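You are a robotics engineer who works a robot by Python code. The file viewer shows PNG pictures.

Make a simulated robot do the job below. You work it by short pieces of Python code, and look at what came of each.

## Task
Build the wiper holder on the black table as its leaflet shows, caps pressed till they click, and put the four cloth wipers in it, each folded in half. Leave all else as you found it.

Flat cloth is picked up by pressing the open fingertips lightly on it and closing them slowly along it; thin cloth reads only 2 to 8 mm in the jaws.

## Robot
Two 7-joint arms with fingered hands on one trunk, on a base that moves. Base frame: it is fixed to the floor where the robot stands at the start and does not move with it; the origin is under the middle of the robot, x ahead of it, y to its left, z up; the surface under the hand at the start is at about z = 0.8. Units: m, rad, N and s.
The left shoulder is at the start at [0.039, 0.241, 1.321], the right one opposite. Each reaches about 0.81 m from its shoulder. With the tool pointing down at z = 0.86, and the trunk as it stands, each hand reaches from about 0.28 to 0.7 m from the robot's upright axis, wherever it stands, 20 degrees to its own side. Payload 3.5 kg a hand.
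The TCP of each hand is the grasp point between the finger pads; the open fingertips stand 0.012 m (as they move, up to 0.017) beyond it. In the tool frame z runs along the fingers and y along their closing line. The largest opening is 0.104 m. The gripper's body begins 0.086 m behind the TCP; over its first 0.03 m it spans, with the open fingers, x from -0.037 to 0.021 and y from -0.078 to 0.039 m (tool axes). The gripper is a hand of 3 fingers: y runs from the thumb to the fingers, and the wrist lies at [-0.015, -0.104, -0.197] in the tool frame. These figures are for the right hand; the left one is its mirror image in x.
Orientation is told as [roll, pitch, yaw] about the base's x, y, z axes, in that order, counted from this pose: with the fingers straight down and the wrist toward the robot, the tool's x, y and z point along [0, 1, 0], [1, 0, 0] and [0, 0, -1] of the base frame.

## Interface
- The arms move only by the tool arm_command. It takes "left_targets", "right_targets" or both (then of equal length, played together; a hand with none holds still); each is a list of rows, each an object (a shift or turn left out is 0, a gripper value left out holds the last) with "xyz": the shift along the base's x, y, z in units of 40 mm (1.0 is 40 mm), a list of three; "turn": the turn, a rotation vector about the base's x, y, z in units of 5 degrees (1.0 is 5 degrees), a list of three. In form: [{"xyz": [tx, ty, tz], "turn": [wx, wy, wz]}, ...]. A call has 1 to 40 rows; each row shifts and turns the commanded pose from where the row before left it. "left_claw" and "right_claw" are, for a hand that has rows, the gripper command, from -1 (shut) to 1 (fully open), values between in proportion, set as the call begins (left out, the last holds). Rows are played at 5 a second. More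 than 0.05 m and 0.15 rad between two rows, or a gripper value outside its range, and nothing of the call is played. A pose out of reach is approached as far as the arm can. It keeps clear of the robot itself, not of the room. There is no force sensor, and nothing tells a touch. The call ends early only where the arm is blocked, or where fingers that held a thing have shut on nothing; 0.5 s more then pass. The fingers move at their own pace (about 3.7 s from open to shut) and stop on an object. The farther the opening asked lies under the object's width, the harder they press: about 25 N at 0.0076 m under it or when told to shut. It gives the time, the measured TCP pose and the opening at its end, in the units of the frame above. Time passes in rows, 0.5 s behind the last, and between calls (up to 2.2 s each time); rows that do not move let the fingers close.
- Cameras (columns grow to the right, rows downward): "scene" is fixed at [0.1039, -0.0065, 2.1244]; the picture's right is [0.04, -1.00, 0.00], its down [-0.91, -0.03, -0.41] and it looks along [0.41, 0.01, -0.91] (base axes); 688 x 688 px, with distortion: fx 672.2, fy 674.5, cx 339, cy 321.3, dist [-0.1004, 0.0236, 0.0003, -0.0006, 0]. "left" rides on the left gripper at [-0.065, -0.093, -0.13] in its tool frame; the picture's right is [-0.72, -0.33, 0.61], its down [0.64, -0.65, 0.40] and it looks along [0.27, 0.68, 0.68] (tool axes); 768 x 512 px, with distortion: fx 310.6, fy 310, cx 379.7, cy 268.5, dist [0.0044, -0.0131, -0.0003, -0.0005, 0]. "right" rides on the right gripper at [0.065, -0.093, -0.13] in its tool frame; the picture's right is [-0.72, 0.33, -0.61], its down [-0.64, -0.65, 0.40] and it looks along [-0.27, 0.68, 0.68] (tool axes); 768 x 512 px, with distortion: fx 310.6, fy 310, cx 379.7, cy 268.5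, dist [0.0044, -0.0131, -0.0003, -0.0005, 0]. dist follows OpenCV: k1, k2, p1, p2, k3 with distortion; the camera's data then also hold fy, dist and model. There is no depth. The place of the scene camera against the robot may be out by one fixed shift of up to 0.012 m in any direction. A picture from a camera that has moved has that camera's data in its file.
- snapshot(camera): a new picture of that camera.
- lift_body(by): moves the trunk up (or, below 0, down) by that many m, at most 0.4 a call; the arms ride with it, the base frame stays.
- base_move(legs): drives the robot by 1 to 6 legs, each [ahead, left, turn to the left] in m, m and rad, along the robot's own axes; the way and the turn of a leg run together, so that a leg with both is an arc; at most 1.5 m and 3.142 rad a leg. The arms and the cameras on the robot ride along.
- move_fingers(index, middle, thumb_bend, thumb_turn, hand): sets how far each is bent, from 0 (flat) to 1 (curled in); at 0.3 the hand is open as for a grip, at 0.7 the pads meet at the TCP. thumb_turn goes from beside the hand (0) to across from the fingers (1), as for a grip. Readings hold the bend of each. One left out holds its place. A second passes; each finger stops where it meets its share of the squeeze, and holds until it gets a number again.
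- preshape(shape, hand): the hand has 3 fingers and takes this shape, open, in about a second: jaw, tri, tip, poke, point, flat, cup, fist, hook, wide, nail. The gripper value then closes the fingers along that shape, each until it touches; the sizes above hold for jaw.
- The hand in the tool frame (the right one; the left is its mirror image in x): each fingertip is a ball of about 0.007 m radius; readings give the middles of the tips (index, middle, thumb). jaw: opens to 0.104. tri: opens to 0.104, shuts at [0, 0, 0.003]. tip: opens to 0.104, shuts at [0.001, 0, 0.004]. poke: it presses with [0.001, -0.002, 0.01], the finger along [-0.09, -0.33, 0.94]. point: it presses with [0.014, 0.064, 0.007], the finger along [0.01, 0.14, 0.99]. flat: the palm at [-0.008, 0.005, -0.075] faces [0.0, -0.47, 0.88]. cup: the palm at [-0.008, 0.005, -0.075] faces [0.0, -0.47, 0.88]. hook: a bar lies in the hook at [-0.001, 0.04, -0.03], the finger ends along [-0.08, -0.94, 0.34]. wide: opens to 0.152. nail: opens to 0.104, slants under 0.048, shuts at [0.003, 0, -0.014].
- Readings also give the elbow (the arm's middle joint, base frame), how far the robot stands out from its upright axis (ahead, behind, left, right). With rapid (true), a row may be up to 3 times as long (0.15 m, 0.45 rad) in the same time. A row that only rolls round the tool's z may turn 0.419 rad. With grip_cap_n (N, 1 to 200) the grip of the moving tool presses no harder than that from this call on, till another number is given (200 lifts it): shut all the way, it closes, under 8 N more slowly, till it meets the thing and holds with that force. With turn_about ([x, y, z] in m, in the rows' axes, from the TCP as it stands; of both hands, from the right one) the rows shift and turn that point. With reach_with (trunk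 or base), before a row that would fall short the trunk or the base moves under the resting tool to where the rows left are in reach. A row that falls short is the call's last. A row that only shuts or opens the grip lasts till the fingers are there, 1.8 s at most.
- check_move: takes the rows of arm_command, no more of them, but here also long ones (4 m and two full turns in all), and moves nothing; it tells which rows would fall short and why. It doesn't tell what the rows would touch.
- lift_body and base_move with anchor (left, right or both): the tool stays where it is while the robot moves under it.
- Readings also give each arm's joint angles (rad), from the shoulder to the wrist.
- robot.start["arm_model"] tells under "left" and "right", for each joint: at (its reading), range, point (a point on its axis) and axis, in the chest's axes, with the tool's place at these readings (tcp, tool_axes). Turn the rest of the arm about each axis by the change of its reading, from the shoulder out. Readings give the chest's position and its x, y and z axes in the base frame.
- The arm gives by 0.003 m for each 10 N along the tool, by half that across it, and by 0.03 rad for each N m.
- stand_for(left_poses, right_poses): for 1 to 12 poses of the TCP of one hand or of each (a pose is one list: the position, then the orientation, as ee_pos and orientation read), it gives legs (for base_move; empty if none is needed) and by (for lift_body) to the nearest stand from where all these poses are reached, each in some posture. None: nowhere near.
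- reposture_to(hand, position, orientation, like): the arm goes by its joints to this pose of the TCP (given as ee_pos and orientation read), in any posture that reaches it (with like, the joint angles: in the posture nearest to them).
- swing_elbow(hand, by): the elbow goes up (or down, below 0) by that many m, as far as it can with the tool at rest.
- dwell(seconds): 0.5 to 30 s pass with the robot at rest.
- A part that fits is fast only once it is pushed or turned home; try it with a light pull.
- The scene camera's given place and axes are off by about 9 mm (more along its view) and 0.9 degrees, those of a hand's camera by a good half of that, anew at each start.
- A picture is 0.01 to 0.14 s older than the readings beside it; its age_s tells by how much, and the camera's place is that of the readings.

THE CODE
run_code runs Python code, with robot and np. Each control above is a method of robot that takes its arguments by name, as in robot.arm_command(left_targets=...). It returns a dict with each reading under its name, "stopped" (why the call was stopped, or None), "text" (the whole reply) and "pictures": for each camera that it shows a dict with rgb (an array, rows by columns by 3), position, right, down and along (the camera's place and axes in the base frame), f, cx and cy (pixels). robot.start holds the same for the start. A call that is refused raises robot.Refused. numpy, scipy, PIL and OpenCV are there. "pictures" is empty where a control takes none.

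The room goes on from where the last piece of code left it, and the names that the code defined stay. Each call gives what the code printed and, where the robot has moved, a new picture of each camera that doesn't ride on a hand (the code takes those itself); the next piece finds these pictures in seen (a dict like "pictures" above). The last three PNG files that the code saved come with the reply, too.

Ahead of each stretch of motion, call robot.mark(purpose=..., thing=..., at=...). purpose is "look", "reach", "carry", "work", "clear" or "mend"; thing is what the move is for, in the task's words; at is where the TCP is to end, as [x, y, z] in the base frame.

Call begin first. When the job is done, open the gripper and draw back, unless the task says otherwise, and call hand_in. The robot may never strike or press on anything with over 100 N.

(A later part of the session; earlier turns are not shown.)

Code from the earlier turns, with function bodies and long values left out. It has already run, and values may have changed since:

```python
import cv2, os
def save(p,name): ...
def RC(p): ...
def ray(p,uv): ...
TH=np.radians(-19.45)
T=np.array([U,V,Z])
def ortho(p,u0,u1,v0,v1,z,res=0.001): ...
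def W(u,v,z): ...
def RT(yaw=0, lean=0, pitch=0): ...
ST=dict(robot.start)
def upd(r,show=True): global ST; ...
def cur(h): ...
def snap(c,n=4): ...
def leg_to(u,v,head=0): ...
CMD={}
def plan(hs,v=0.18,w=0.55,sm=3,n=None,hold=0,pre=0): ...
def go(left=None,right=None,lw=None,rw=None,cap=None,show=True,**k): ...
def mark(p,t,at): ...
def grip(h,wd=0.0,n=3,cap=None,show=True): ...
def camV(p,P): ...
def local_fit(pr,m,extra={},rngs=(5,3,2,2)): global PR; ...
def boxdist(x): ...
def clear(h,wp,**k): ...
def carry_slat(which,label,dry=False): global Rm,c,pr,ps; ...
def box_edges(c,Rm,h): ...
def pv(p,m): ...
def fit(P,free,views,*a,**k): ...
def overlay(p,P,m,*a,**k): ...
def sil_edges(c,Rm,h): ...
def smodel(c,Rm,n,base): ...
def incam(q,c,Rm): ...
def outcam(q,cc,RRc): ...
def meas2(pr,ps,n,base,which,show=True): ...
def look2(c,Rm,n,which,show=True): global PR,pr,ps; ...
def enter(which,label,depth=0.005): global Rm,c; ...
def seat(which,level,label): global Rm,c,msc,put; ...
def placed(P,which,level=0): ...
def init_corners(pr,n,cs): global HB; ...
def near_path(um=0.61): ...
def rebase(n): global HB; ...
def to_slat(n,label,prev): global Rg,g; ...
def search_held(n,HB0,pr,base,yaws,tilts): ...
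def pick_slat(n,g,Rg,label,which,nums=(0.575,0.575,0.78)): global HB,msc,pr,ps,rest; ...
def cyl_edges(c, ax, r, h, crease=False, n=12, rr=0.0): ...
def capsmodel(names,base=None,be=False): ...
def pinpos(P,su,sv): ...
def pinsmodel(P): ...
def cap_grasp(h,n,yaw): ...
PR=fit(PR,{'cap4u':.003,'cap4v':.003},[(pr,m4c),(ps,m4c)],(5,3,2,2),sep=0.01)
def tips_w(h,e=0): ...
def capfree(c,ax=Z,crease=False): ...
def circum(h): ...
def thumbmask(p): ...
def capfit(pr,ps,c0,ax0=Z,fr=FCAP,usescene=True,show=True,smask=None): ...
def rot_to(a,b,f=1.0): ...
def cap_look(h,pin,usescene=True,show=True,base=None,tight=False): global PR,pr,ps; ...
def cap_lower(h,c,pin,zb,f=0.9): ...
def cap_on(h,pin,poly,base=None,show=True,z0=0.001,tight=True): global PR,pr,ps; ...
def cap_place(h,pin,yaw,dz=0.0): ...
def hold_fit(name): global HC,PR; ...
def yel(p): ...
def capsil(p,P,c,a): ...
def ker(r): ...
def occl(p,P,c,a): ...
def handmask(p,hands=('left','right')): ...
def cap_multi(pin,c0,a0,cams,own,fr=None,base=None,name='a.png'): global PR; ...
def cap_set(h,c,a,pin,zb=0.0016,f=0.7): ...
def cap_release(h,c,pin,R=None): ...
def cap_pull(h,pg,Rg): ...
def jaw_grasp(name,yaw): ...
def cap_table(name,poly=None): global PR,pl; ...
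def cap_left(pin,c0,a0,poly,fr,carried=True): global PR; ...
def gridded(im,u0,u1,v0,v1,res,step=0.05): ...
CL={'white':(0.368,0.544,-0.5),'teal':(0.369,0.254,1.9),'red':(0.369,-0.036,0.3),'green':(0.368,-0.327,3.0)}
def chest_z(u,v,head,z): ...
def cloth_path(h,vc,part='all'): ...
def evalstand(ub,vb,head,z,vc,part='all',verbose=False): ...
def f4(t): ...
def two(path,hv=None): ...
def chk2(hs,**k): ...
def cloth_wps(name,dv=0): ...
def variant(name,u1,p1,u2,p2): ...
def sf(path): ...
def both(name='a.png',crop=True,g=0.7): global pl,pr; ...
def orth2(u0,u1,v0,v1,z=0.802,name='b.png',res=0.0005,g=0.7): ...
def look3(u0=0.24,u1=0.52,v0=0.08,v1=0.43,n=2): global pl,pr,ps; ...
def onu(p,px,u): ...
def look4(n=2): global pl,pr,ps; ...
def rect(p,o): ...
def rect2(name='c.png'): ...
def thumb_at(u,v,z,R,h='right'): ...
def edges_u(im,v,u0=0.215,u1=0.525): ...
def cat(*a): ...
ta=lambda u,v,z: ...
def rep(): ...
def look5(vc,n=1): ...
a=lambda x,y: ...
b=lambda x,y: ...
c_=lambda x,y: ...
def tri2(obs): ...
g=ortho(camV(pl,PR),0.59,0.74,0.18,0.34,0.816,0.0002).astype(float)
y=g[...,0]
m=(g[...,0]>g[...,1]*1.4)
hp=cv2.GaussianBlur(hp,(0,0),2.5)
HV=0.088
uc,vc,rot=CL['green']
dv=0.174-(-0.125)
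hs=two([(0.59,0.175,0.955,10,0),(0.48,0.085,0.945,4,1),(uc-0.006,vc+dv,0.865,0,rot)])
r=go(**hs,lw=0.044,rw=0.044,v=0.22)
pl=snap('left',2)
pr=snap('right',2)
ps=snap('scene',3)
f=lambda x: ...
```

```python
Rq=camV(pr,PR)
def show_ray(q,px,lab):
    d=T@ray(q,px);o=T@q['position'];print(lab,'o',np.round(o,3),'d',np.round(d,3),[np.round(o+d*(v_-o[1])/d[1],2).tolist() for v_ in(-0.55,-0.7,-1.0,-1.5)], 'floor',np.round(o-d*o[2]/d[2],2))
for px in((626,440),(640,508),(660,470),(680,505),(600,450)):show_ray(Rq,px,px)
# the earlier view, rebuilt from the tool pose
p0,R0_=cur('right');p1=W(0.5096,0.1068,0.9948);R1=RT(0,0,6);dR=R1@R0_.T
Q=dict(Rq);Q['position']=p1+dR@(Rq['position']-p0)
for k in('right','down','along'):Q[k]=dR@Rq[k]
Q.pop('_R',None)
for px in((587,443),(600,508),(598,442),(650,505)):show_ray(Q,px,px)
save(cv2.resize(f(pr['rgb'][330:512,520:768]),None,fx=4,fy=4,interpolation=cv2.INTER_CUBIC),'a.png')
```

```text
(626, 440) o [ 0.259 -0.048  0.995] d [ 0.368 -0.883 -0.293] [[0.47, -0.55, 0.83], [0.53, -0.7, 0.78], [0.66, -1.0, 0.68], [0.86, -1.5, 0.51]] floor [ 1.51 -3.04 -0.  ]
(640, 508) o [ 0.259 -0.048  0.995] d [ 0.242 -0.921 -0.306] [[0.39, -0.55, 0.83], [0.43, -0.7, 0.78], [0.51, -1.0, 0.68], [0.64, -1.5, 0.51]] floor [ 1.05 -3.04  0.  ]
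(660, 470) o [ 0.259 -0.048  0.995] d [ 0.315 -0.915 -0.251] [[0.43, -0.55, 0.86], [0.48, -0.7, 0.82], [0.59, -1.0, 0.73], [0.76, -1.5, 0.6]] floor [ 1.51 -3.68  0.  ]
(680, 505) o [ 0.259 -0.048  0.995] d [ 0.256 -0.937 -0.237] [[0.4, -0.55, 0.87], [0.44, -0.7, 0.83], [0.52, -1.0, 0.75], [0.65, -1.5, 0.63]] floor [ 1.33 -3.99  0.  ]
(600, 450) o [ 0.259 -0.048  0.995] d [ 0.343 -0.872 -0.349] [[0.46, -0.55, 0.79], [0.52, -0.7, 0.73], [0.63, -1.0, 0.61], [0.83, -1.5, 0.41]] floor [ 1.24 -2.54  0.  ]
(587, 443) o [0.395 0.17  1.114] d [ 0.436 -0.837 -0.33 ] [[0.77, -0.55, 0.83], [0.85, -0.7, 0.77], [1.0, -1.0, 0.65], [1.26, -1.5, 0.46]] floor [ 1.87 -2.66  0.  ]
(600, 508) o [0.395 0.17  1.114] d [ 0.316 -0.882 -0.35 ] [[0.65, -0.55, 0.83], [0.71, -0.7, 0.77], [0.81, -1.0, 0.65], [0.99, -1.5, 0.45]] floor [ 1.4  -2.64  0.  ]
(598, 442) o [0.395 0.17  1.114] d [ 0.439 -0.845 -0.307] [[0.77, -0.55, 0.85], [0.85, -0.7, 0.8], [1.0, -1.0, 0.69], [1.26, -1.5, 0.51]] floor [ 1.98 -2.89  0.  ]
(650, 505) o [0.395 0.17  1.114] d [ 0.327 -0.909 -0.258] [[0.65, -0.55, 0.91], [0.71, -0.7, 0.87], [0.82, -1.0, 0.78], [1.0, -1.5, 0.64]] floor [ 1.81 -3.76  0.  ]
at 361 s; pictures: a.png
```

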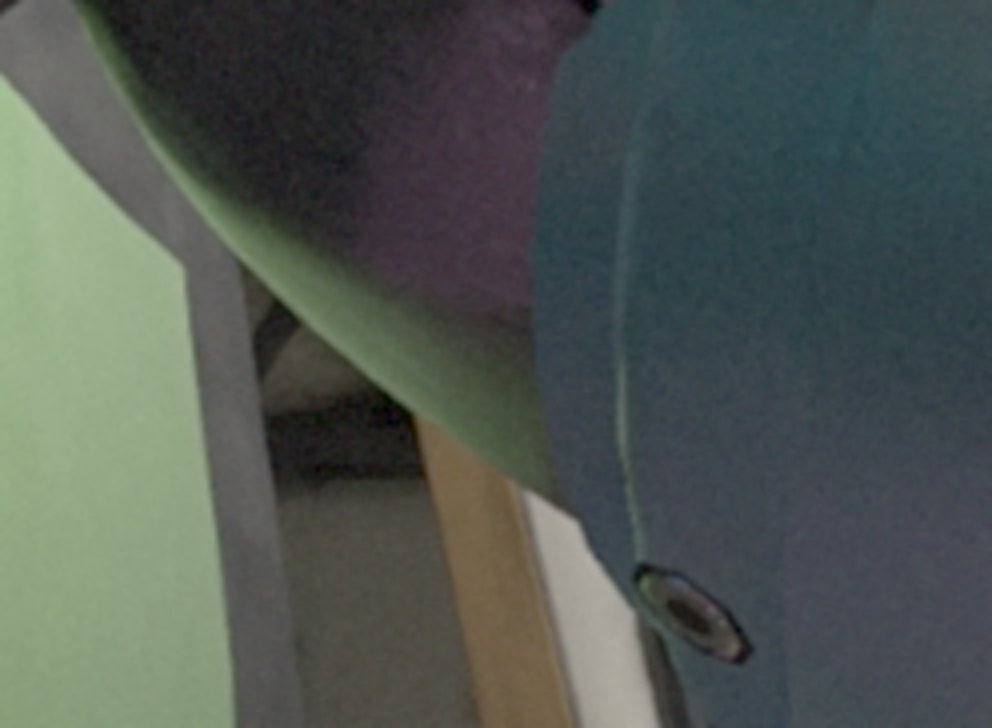

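```python
c=[]
def walk(x,nm,d=0):
    if isinstance(x,dict):
        if 'rgb' in x and 'position' in x:
            c.append((nm,x));return
        if d<3:
            for k,v_ in list(x.items()):walk(v_,nm+'/'+str(k),d+1)
    elif isinstance(x,(list,tuple)) and d<3 and len(x)<200:
        for i,v_ in enumerate(x):walk(v_,nm+'/'+str(i),d+1)
for k,v_ in list(globals().items()):
    if k not in('c','__builtins__'):walk(v_,k)
walk(robot.start,'start')
seen_=set();res=[]
for nm,p in c:
    if id(p['rgb']) in seen_ or p['rgb'].shape[0]!=512:continue
    seen_.add(id(p['rgb']))
    for X in(W(0.2,-0.68,1.0),W(0.3,-0.68,0.9)):
        d=(X-p['position'])@RC(p).T
        if d[2]>0.05:
            x,y=d[0]/d[2]*310+380,d[1]/d[2]*310+268
            if 0<x<768 and 0<y<512:res.append((nm,p,int(x),int(y)));break
print(len(c),[(n,x,y) for n,p,x,y in res])
if res:
    ims=[]
    for n,p,x,y in res[:6]:
        im=f(p['rgb']).copy();cv2.circle(im,(x,y),8,(255,0,0),2);ims.append(im)
    while len(ims)%2:ims.append(ims[0]*0)
    save(np.vstack([np.hstack(ims[i:i+2]) for i in range(0,len(ims),2)]),'a.png')
```

```text
686 []
at 361 s; pictures: none, as the robot has not moved
```

```python
f=lambda x:(255*(x/255.)**0.55).astype(np.uint8)
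mark('reach','green cloth wiper',W(0.358,vc-HV,0.865))
t0=ST['time']
r=upd(robot.base_move(legs=[leg_to(0.084,-0.125,0)]),False);CMD.clear()
print(r['stopped'],ST['time']-t0,T@np.r_[ST['robot x, y, heading'][:2],0],np.degrees(ST['robot x, y, heading'][2]-TH))
for h in('left','right'):print(h,T@cur(h)[0])
look3(0.22,0.52,vc-0.175,vc+0.175,2)
save(f(np.hstack([pl['rgb'],pr['rgb']])),'a.png')
```

```text
None 1.900000000000034 [ 0.0899 -0.125   0.    ] 0.08402652457817236
left [ 0.3691 -0.2443  0.8643]
right [ 0.36   -0.42    0.8647]
at 363 s; pictures: scene, b.png, a.png
```

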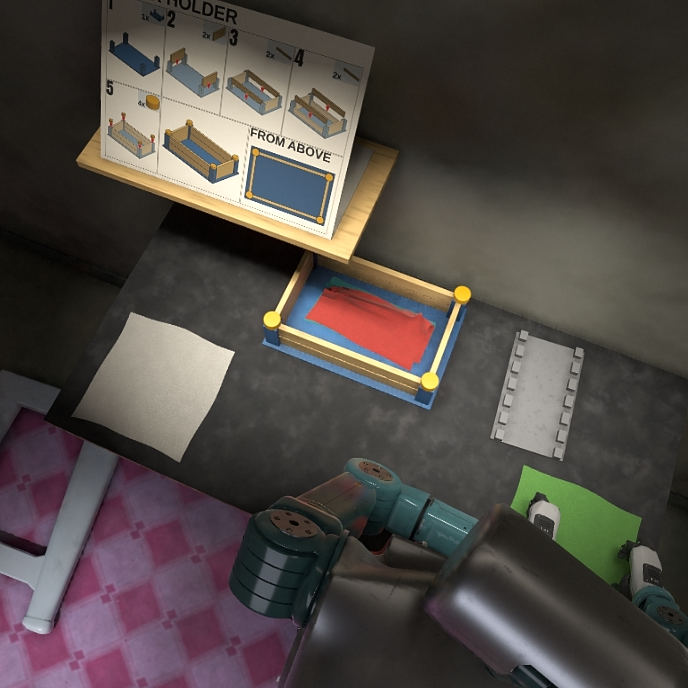

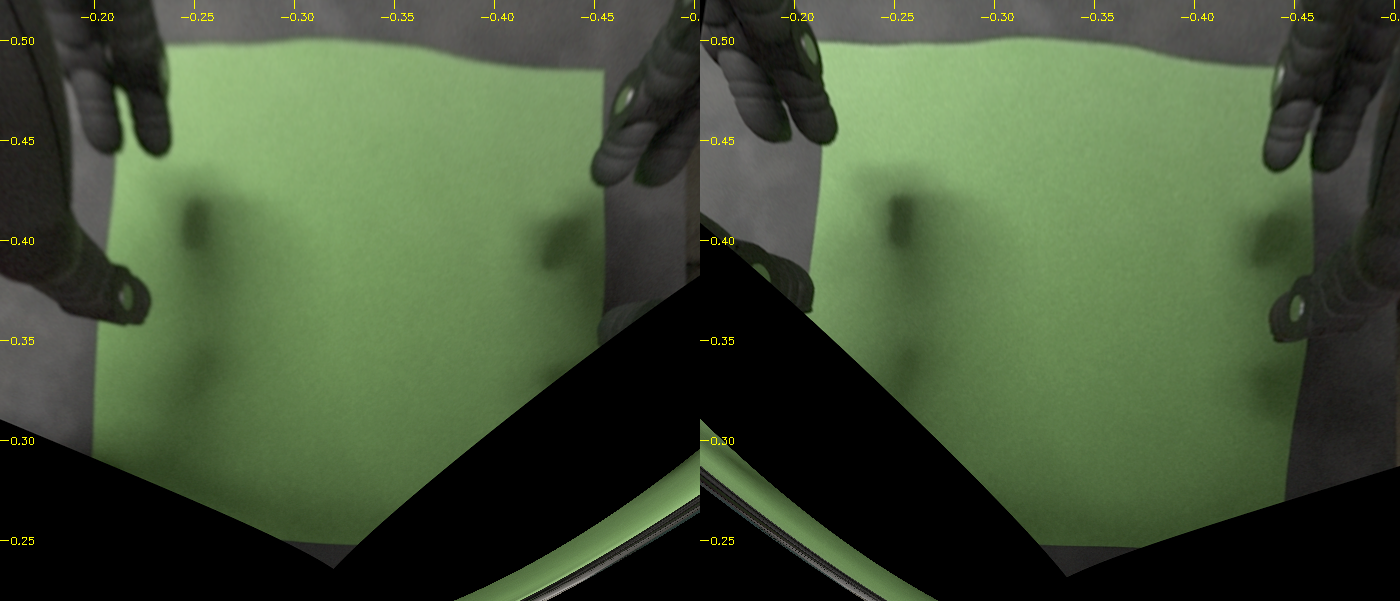

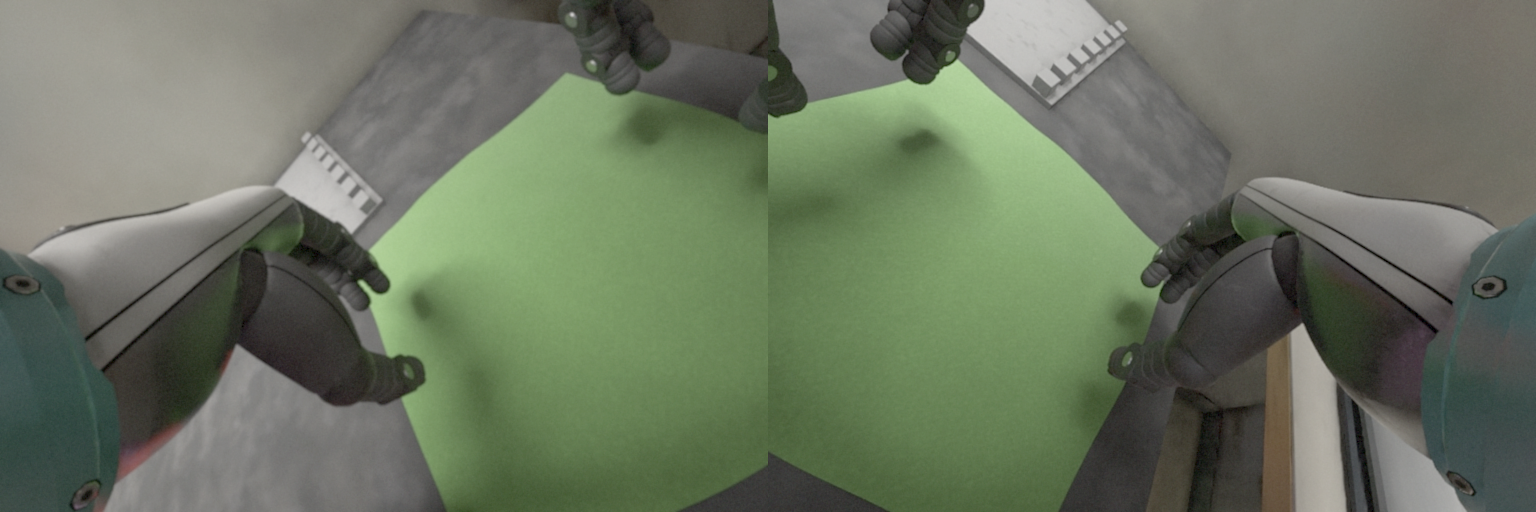

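```python
RL=RT(-3.6,0,0.8);RR=RT(-3.6,0,1.0)
gl,gr=(0.363,-0.242),(0.351,-0.418)
hs={'left':[(W(*gl,0.822),RL,0.12),(W(*gl,0.8092),RL,0.03)],'right':[(W(*gr,0.823),RR,0.12),(W(*gr,0.8098),RR,0.03)]}
st,tr,a_=plan(hs,sm=2);t=robot.check_move(**a_)['text'];print(t[:200])
if 'every row is in reach' in t:
    mark('reach','green cloth wiper',hs['right'][-1][0])
    r=go(**hs,sm=2)
    look3(0.22,0.52,vc-0.175,vc+0.175,1);rep()
```

```text
every row is in reach
left fingertips at the last pose, as now bent (base frame): [[0.286, -0.365, 0.806], [0.293, -0.349, 0.806], [0.234, -0.336, 0.806]]
right fingertips at the last pose, as now ben
left t 364.5 n 5 uvz [ 0.363  -0.2413  0.8113] err mm [-0.   0.7  2.1] rot err deg [-0.27  0.3  -0.04] w 0.0439 el [0.25 0.06 1.05] q [ 0.49 -0.09 -1.62  1.43 -0.21 -1.49  1.58]
right t 364.5 n 5 uvz [ 0.3506 -0.4162  0.8122] err mm [-0.4  1.8  2.4] rot err deg [ 0.14  0.48 -0.04] w 0.0442 el [ 0.17 -0.63  1.18] q [ 0.37  1.16 -1.53  2.1  -0.35 -1.    1.81]
left pitch 0.52 lean -0.29 w 0.0439 [[-0.0055, 0.0285, 0.0041], [0.0104, 0.029, 0.004], [0.0002, -0.0299, 0.0029]] tipz [0.8075 0.8075 0.8081] tipu [0.3911 0.3926 0.3332]
right pitch 0.52 lean 0.11 w 0.0442 [[0.0063, 0.0292, 0.0037], [-0.0111, 0.0283, 0.0039], [-0.001, -0.03, 0.0032]] tipz [0.8088 0.8085 0.8087] tipu [0.3802 0.3782 0.3206]
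at 364 s; pictures: scene, b.png, a.png
```

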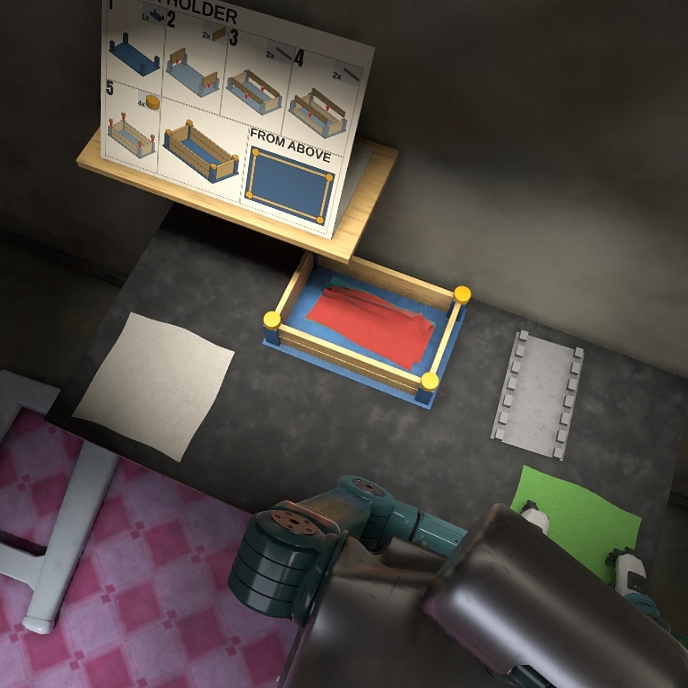

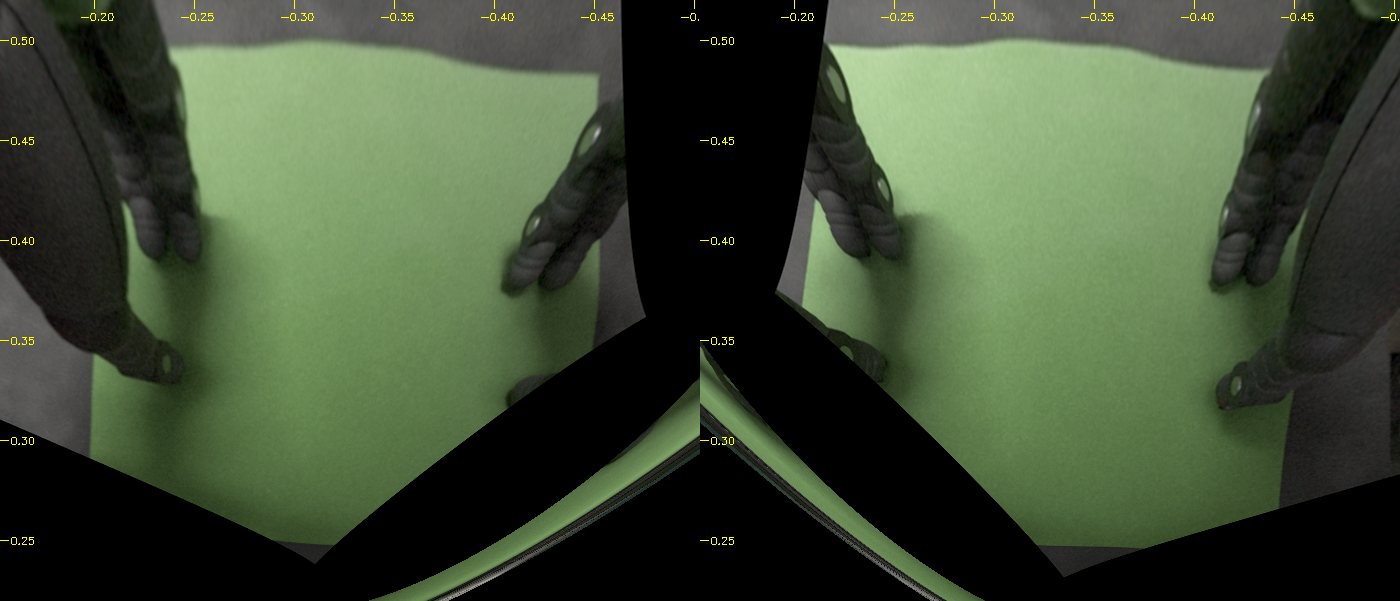

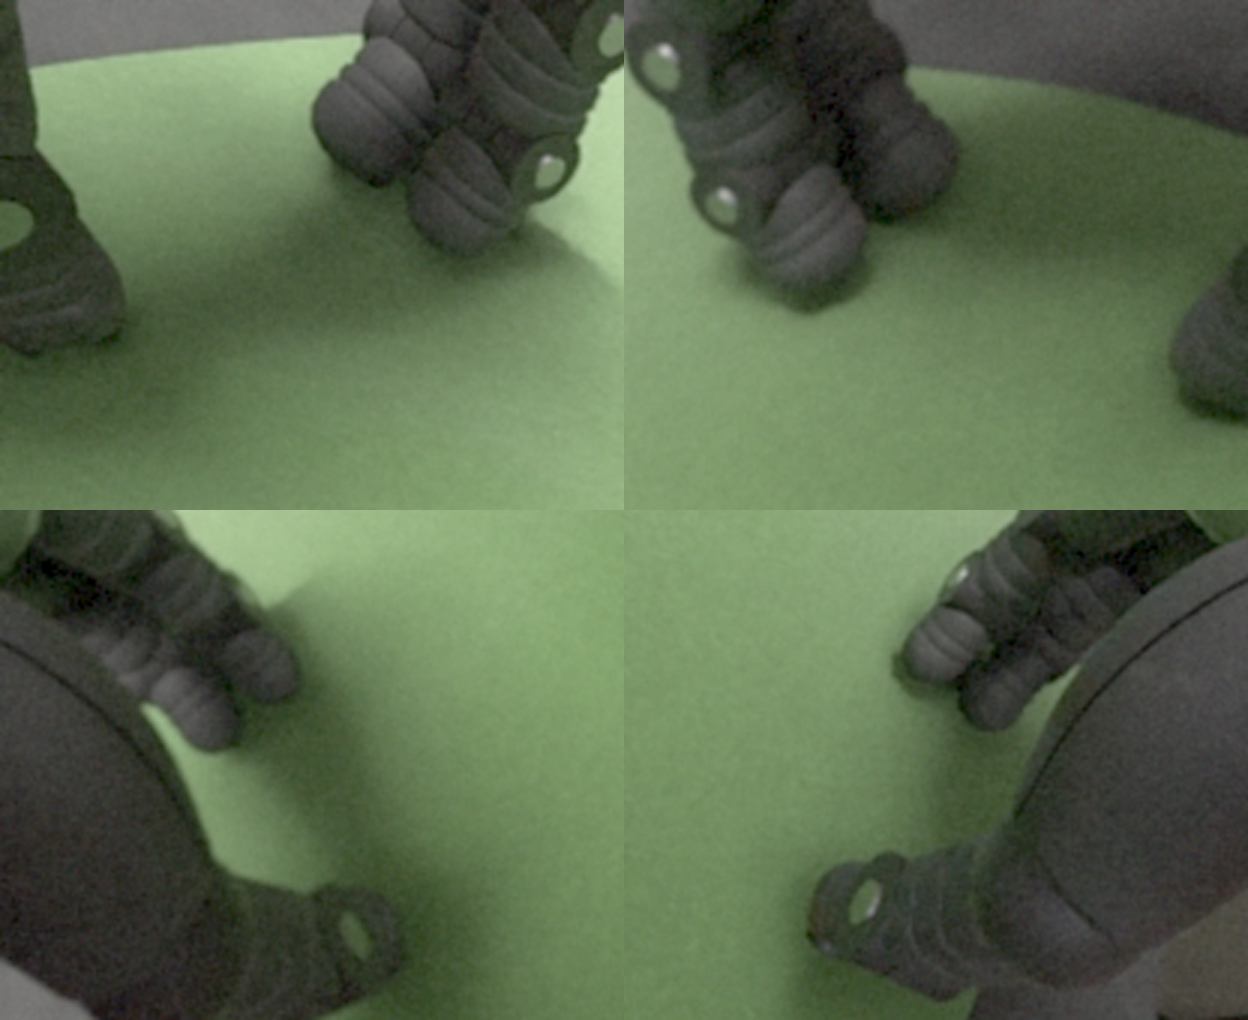

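```python
r=grip(('left','right'),0.0,n=1,cap=7)
look3(0.22,0.52,vc-0.175,vc+0.175,1);rep()
```

```text
left t 368.2 w 0.0 tips [[-0.0058, -0.0043, 0.002], [0.0108, -0.004, 0.0033], [0.0009, -0.0132, 0.0018]] uvz [ 0.362  -0.2408  0.8107] stopped in row 1 (right hand): the held thing left the tool; the commanded pose is now the measured one
right t 368.2 w 0.0 tips [[0.0057, -0.0039, 0.0015], [-0.0115, -0.0041, 0.0034], [-0.0004, -0.0158, 0.0027]] uvz [ 0.3489 -0.4159  0.812 ] stopped in row 1 (right hand): the held thing left the tool; the commanded pose is now the measured one
left pitch 0.92 lean -0.17 w 0.0 [[-0.0058, -0.0043, 0.002], [0.0108, -0.004, 0.0033], [0.0009, -0.0132, 0.0018]] tipz [0.8086 0.8073 0.8087] tipu [0.3574 0.3588 0.349 ]
right pitch 0.69 lean -0.11 w 0.0 [[0.0057, -0.0039, 0.0015], [-0.0115, -0.0041, 0.0034], [-0.0004, -0.0158, 0.0027]] tipz [0.8104 0.8086 0.8091] tipu [0.3454 0.3441 0.3331]
at 368 s; pictures: scene, b.png, a.png
```

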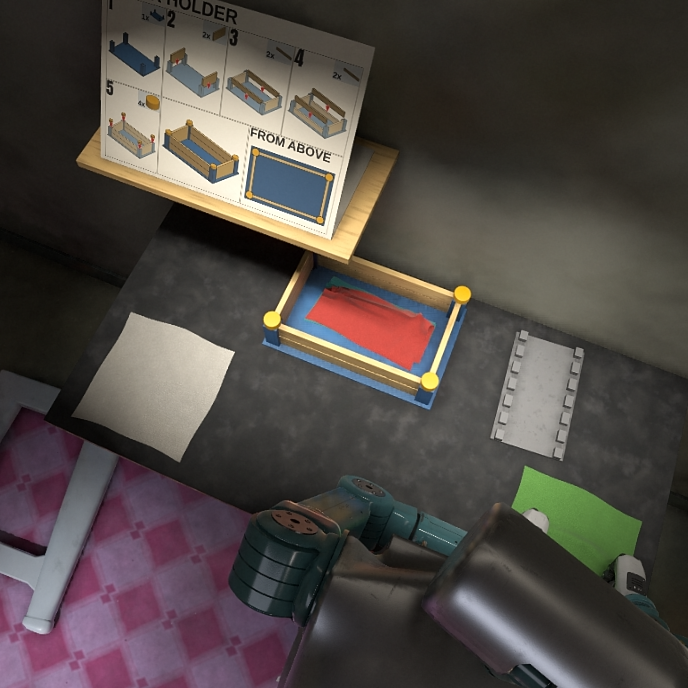

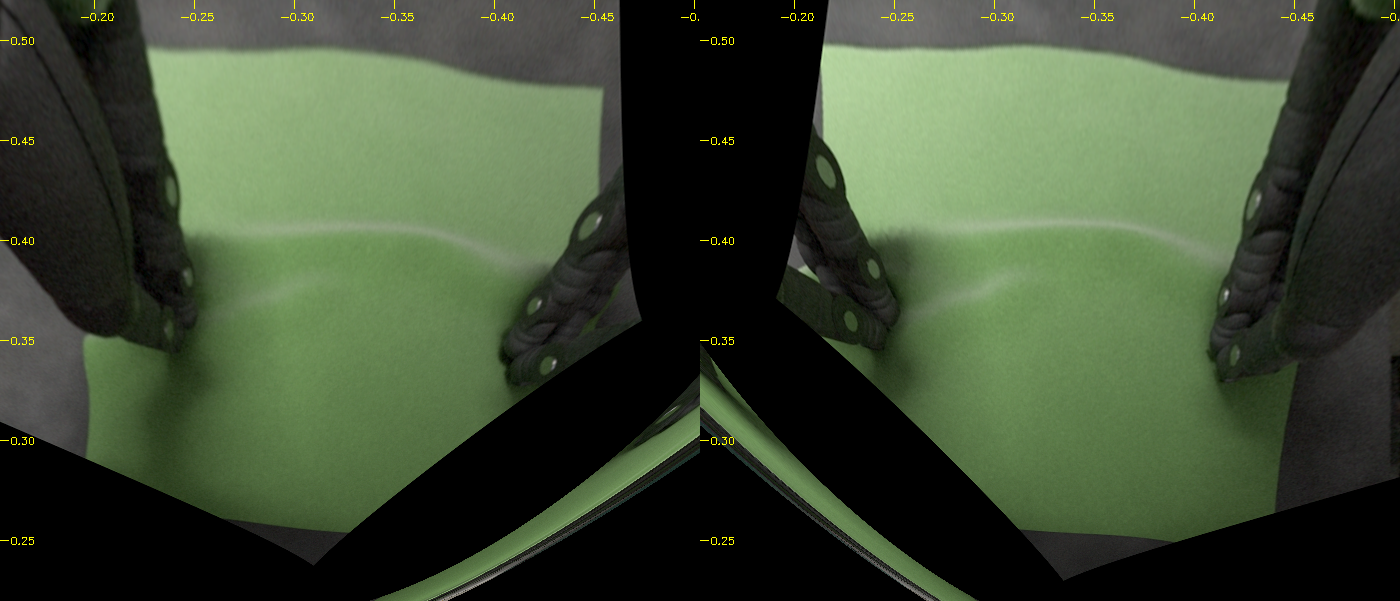

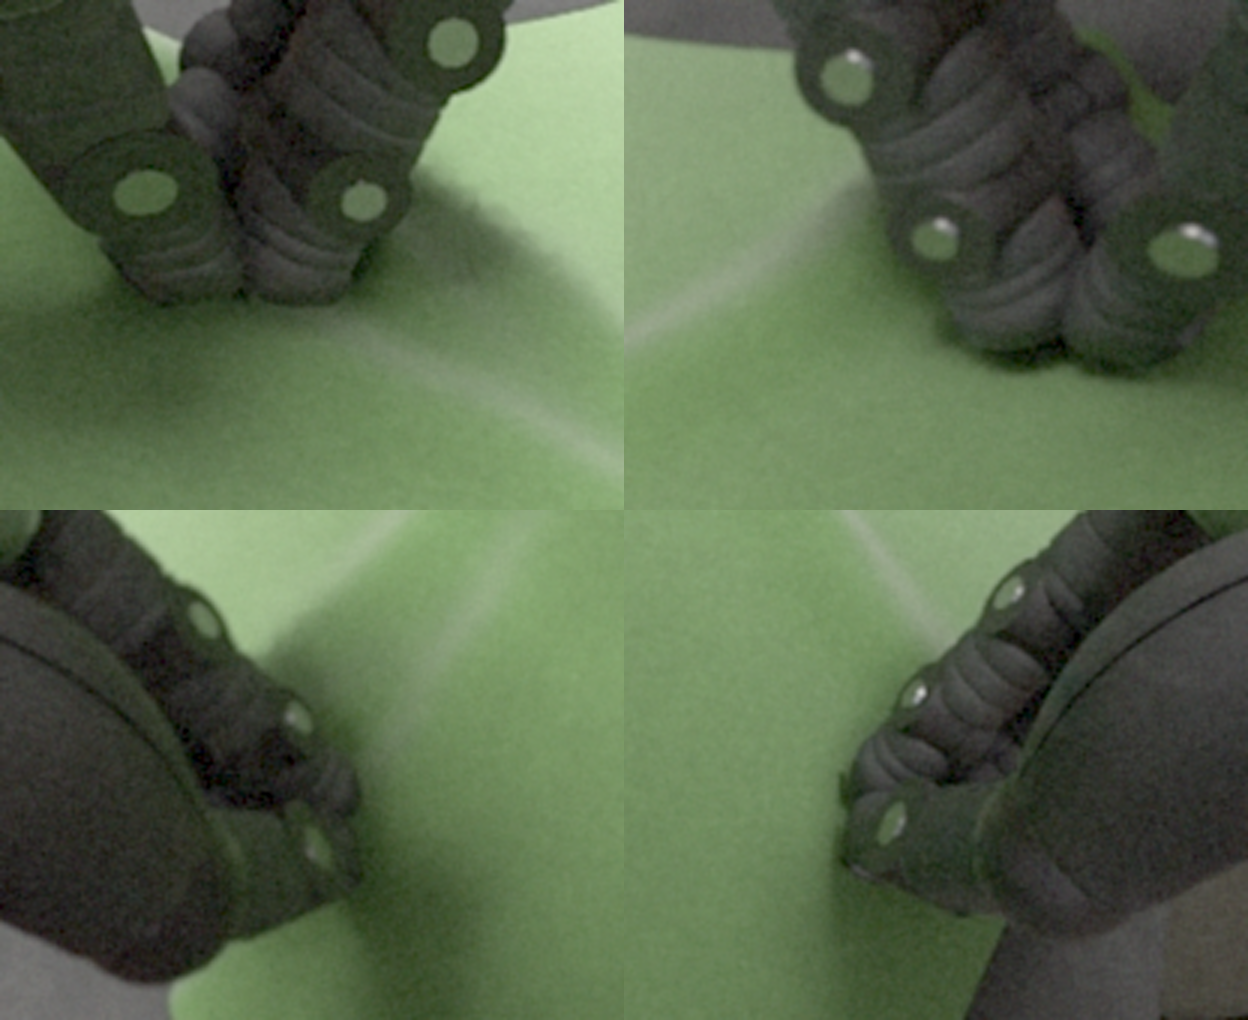

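```python
CMD.clear()
RG=RT(-3.6,0,-0.3)
gl,gr=(0.373,-0.242),(0.360,-0.418)
mark('mend','green cloth wiper',W(*gr,0.81))
r=go(left=[(W(0.362,-0.241,0.828),RG,0.06)],right=[(W(0.350,-0.417,0.829),RG,0.06)],sm=1,show=False)
r=go(left=[(W(*gl,0.828),RG,0.02),(W(*gl,0.8088),RG,0.035)],right=[(W(*gr,0.829),RG,0.02),(W(*gr,0.8096),RG,0.035)],lw=0.051,rw=0.051,cap=25,sm=1)
look3(0.22,0.52,vc-0.175,vc+0.175,1);rep()
```

```text
left t 370.7 n 6 uvz [ 0.3732 -0.2424  0.8113] err mm [ 0.2 -0.4  2.5] rot err deg [-0.25 -0.29  0.07] w 0.0502 el [0.25 0.06 1.05] q [ 0.5  -0.09 -1.59  1.41 -0.2  -1.47  1.55]
right t 370.7 n 6 uvz [ 0.3612 -0.4179  0.8122] err mm [1.2 0.1 2.6] rot err deg [-0.13 -0.18 -0.04] w 0.0482 el [ 0.18 -0.63  1.18] q [ 0.39  1.15 -1.5   2.08 -0.3  -0.98  1.77]
left pitch 0.00 lean -0.23 w 0.0502 [[-0.0047, 0.0322, 0.0038], [0.0114, 0.032, 0.0045], [0.0001, -0.0341, 0.0033]] tipz [0.8075 0.8068 0.808 ] tipu [0.405  0.4058 0.3392]
right pitch -0.11 lean -0.11 w 0.0482 [[0.0065, 0.0323, 0.0037], [-0.0104, 0.0318, 0.0043], [0.0003, -0.0332, 0.0033]] tipz [0.8084 0.8079 0.809 ] tipu [0.3938 0.3922 0.328 ]
at 371 s; pictures: scene, b.png, a.png
```

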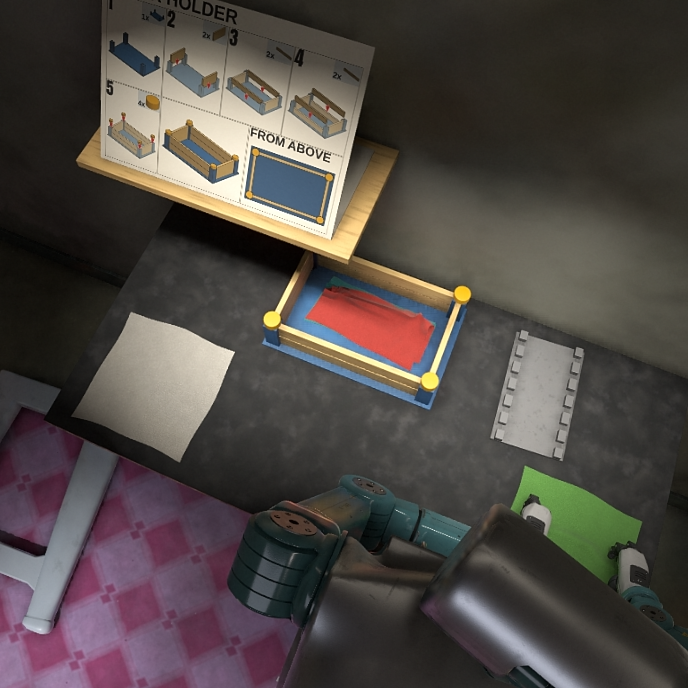

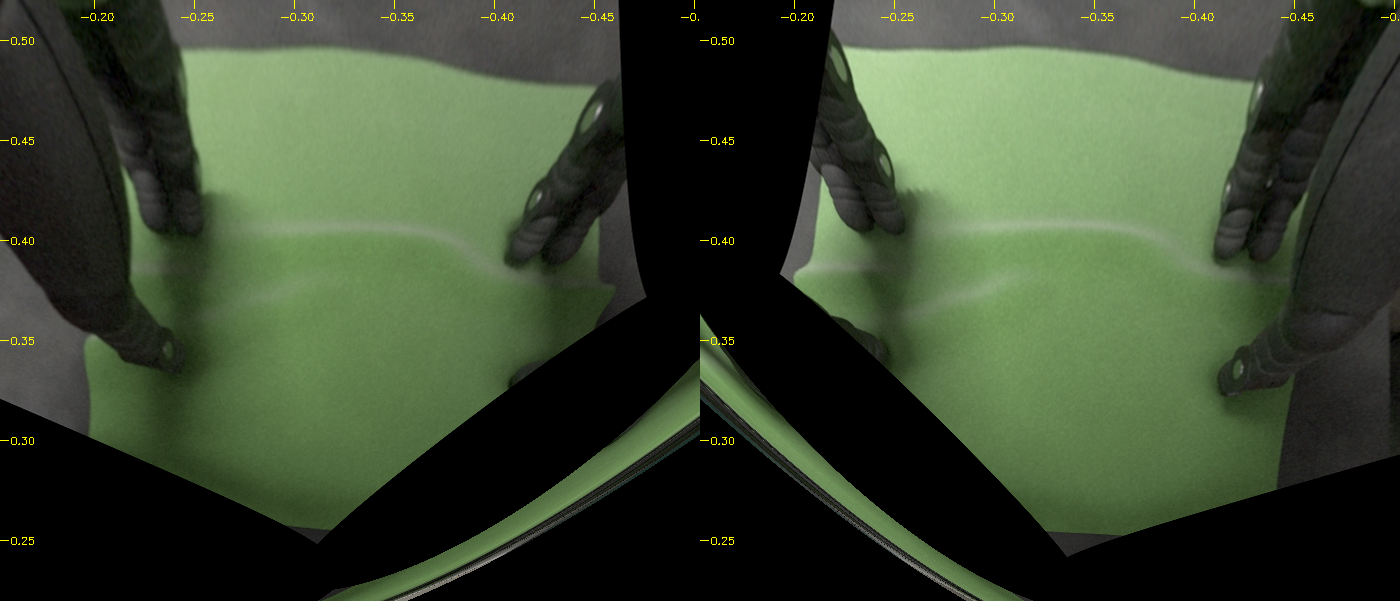

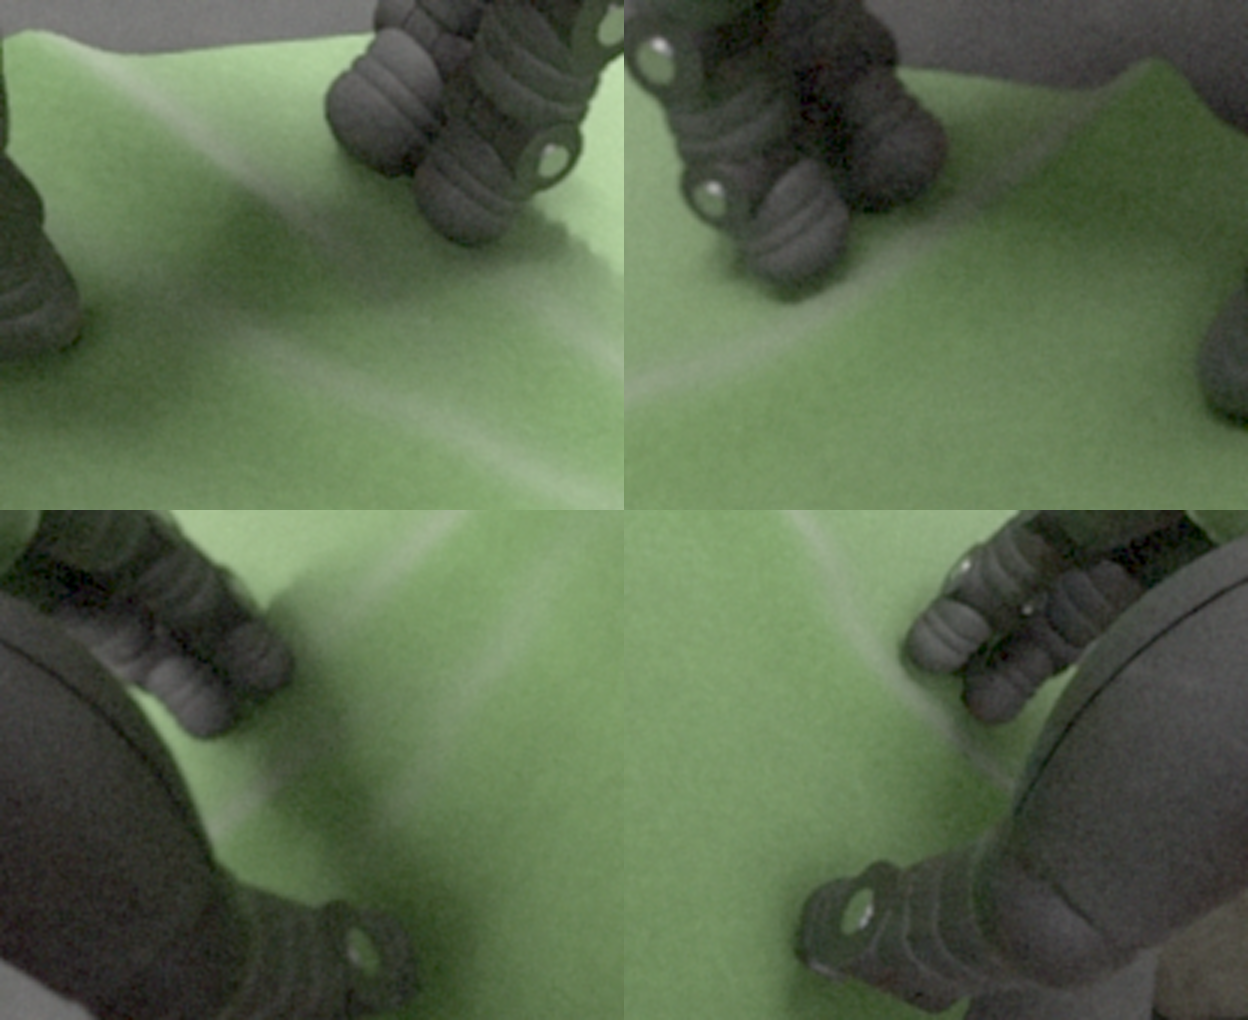

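```python
mark('reach','green cloth wiper',W(*gr,0.81))
r=grip(('left','right'),0.018,n=1,cap=7)
look3(0.22,0.52,vc-0.175,vc+0.175,1);rep()
```

```text
left t 372.2 w 0.0271 tips [[-0.0049, 0.0142, 0.003], [0.0114, 0.0269, 0.0028], [-0.0011, -0.0113, 0.0001]] uvz [ 0.3748 -0.2431  0.8108] None
right t 372.2 w 0.0228 tips [[0.0059, 0.0115, 0.0032], [-0.0112, 0.0182, 0.0034], [0.0001, -0.013, 0.0004]] uvz [ 0.361  -0.4175  0.811 ] None
left pitch 0.17 lean -0.23 w 0.0271 [[-0.0049, 0.0142, 0.003], [0.0114, 0.0269, 0.0028], [-0.0011, -0.0113, 0.0001]] tipz [0.8079 0.808  0.8107] tipu [0.3887 0.4024 0.3635]
right pitch -0.29 lean 0.00 w 0.0228 [[0.0059, 0.0115, 0.0032], [-0.0112, 0.0182, 0.0034], [0.0001, -0.013, 0.0004]] tipz [0.8077 0.8075 0.8107] tipu [0.3729 0.3785 0.3481]
at 372 s; pictures: scene, b.png, a.png
```

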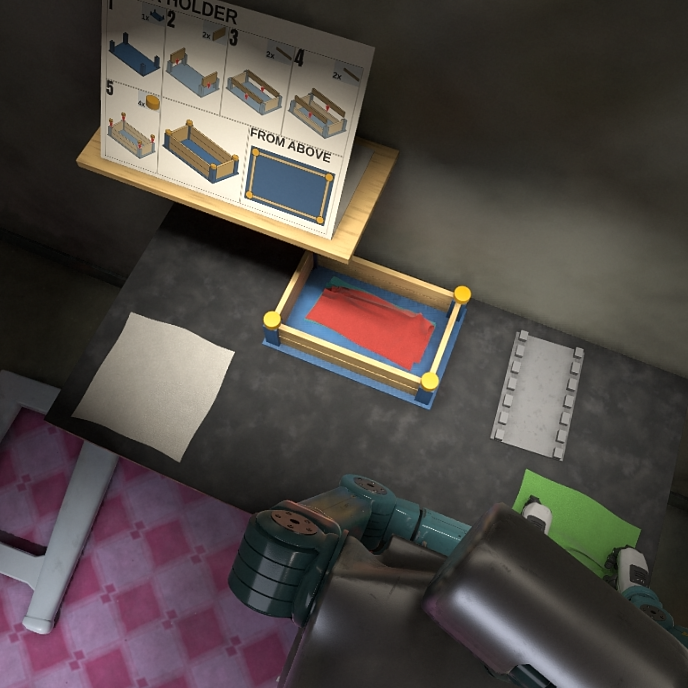

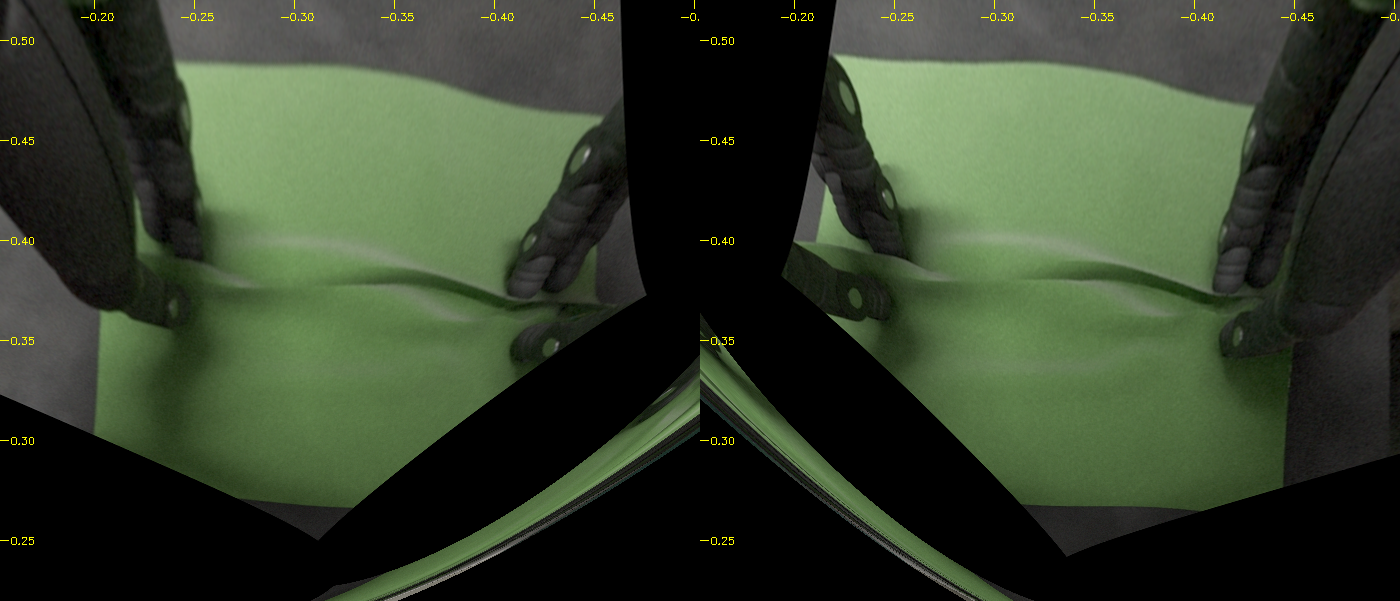

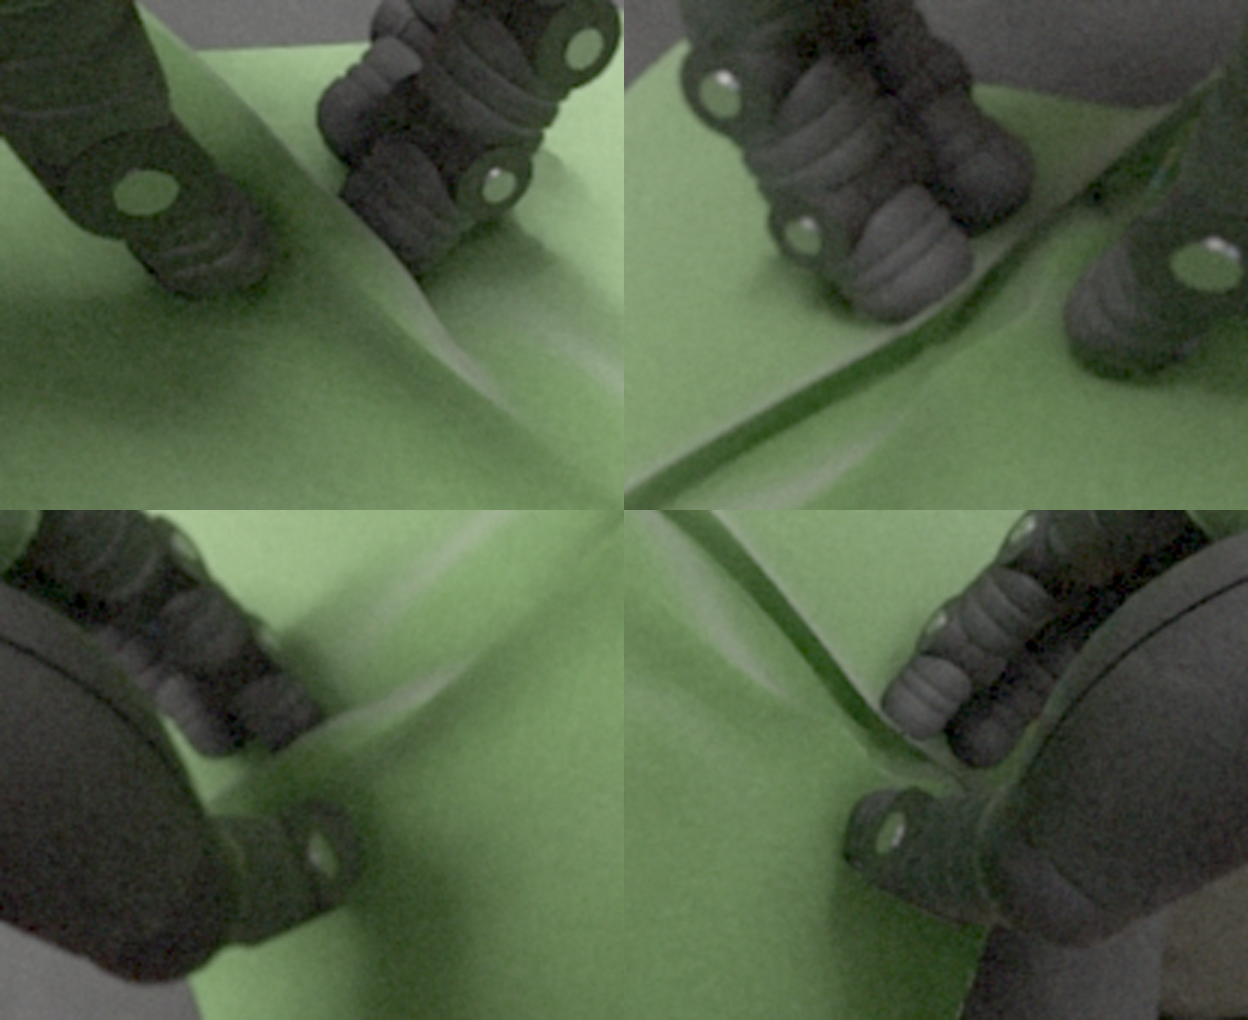

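```python
r=go(left=[(W(*gl,0.8096),RG,0.003)],right=[(W(*gr,0.8098),RG,0.003)],lw=0,rw=0,cap=7.5,sm=1,hold=4)
look3(0.22,0.52,vc-0.175,vc+0.175,1);rep()
```

```text
left t 373.9 n 6 uvz [ 0.3742 -0.2432  0.8105] err mm [ 1.2 -1.2  0.9] rot err deg [-0.3  -0.28 -0.04] w 0.0215 el [0.25 0.05 1.05] q [ 0.5  -0.1  -1.59  1.4  -0.2  -1.46  1.55]
right t 373.9 n 6 uvz [ 0.3627 -0.4179  0.8113] err mm [2.7 0.1 1.5] rot err deg [-0.02 -0.3  -0.04] w 0.0112 el [ 0.18 -0.63  1.18] q [ 0.39  1.15 -1.5   2.08 -0.3  -0.98  1.77]
left pitch 0.00 lean -0.29 w 0.0215 [[-0.0053, 0.0133, 0.0027], [0.0112, 0.021, 0.0032], [0.0002, -0.0103, 0.0009]] tipz [0.8078 0.8072 0.8096] tipu [0.3872 0.3959 0.364 ]
right pitch 0.00 lean 0.00 w 0.0112 [[0.0059, 0.0076, 0.0028], [-0.0107, 0.0117, 0.0028], [0.001, -0.0068, 0.0012]] tipz [0.8085 0.8085 0.8101] tipu [0.3707 0.3737 0.356 ]
at 374 s; pictures: scene, b.png, a.png
```

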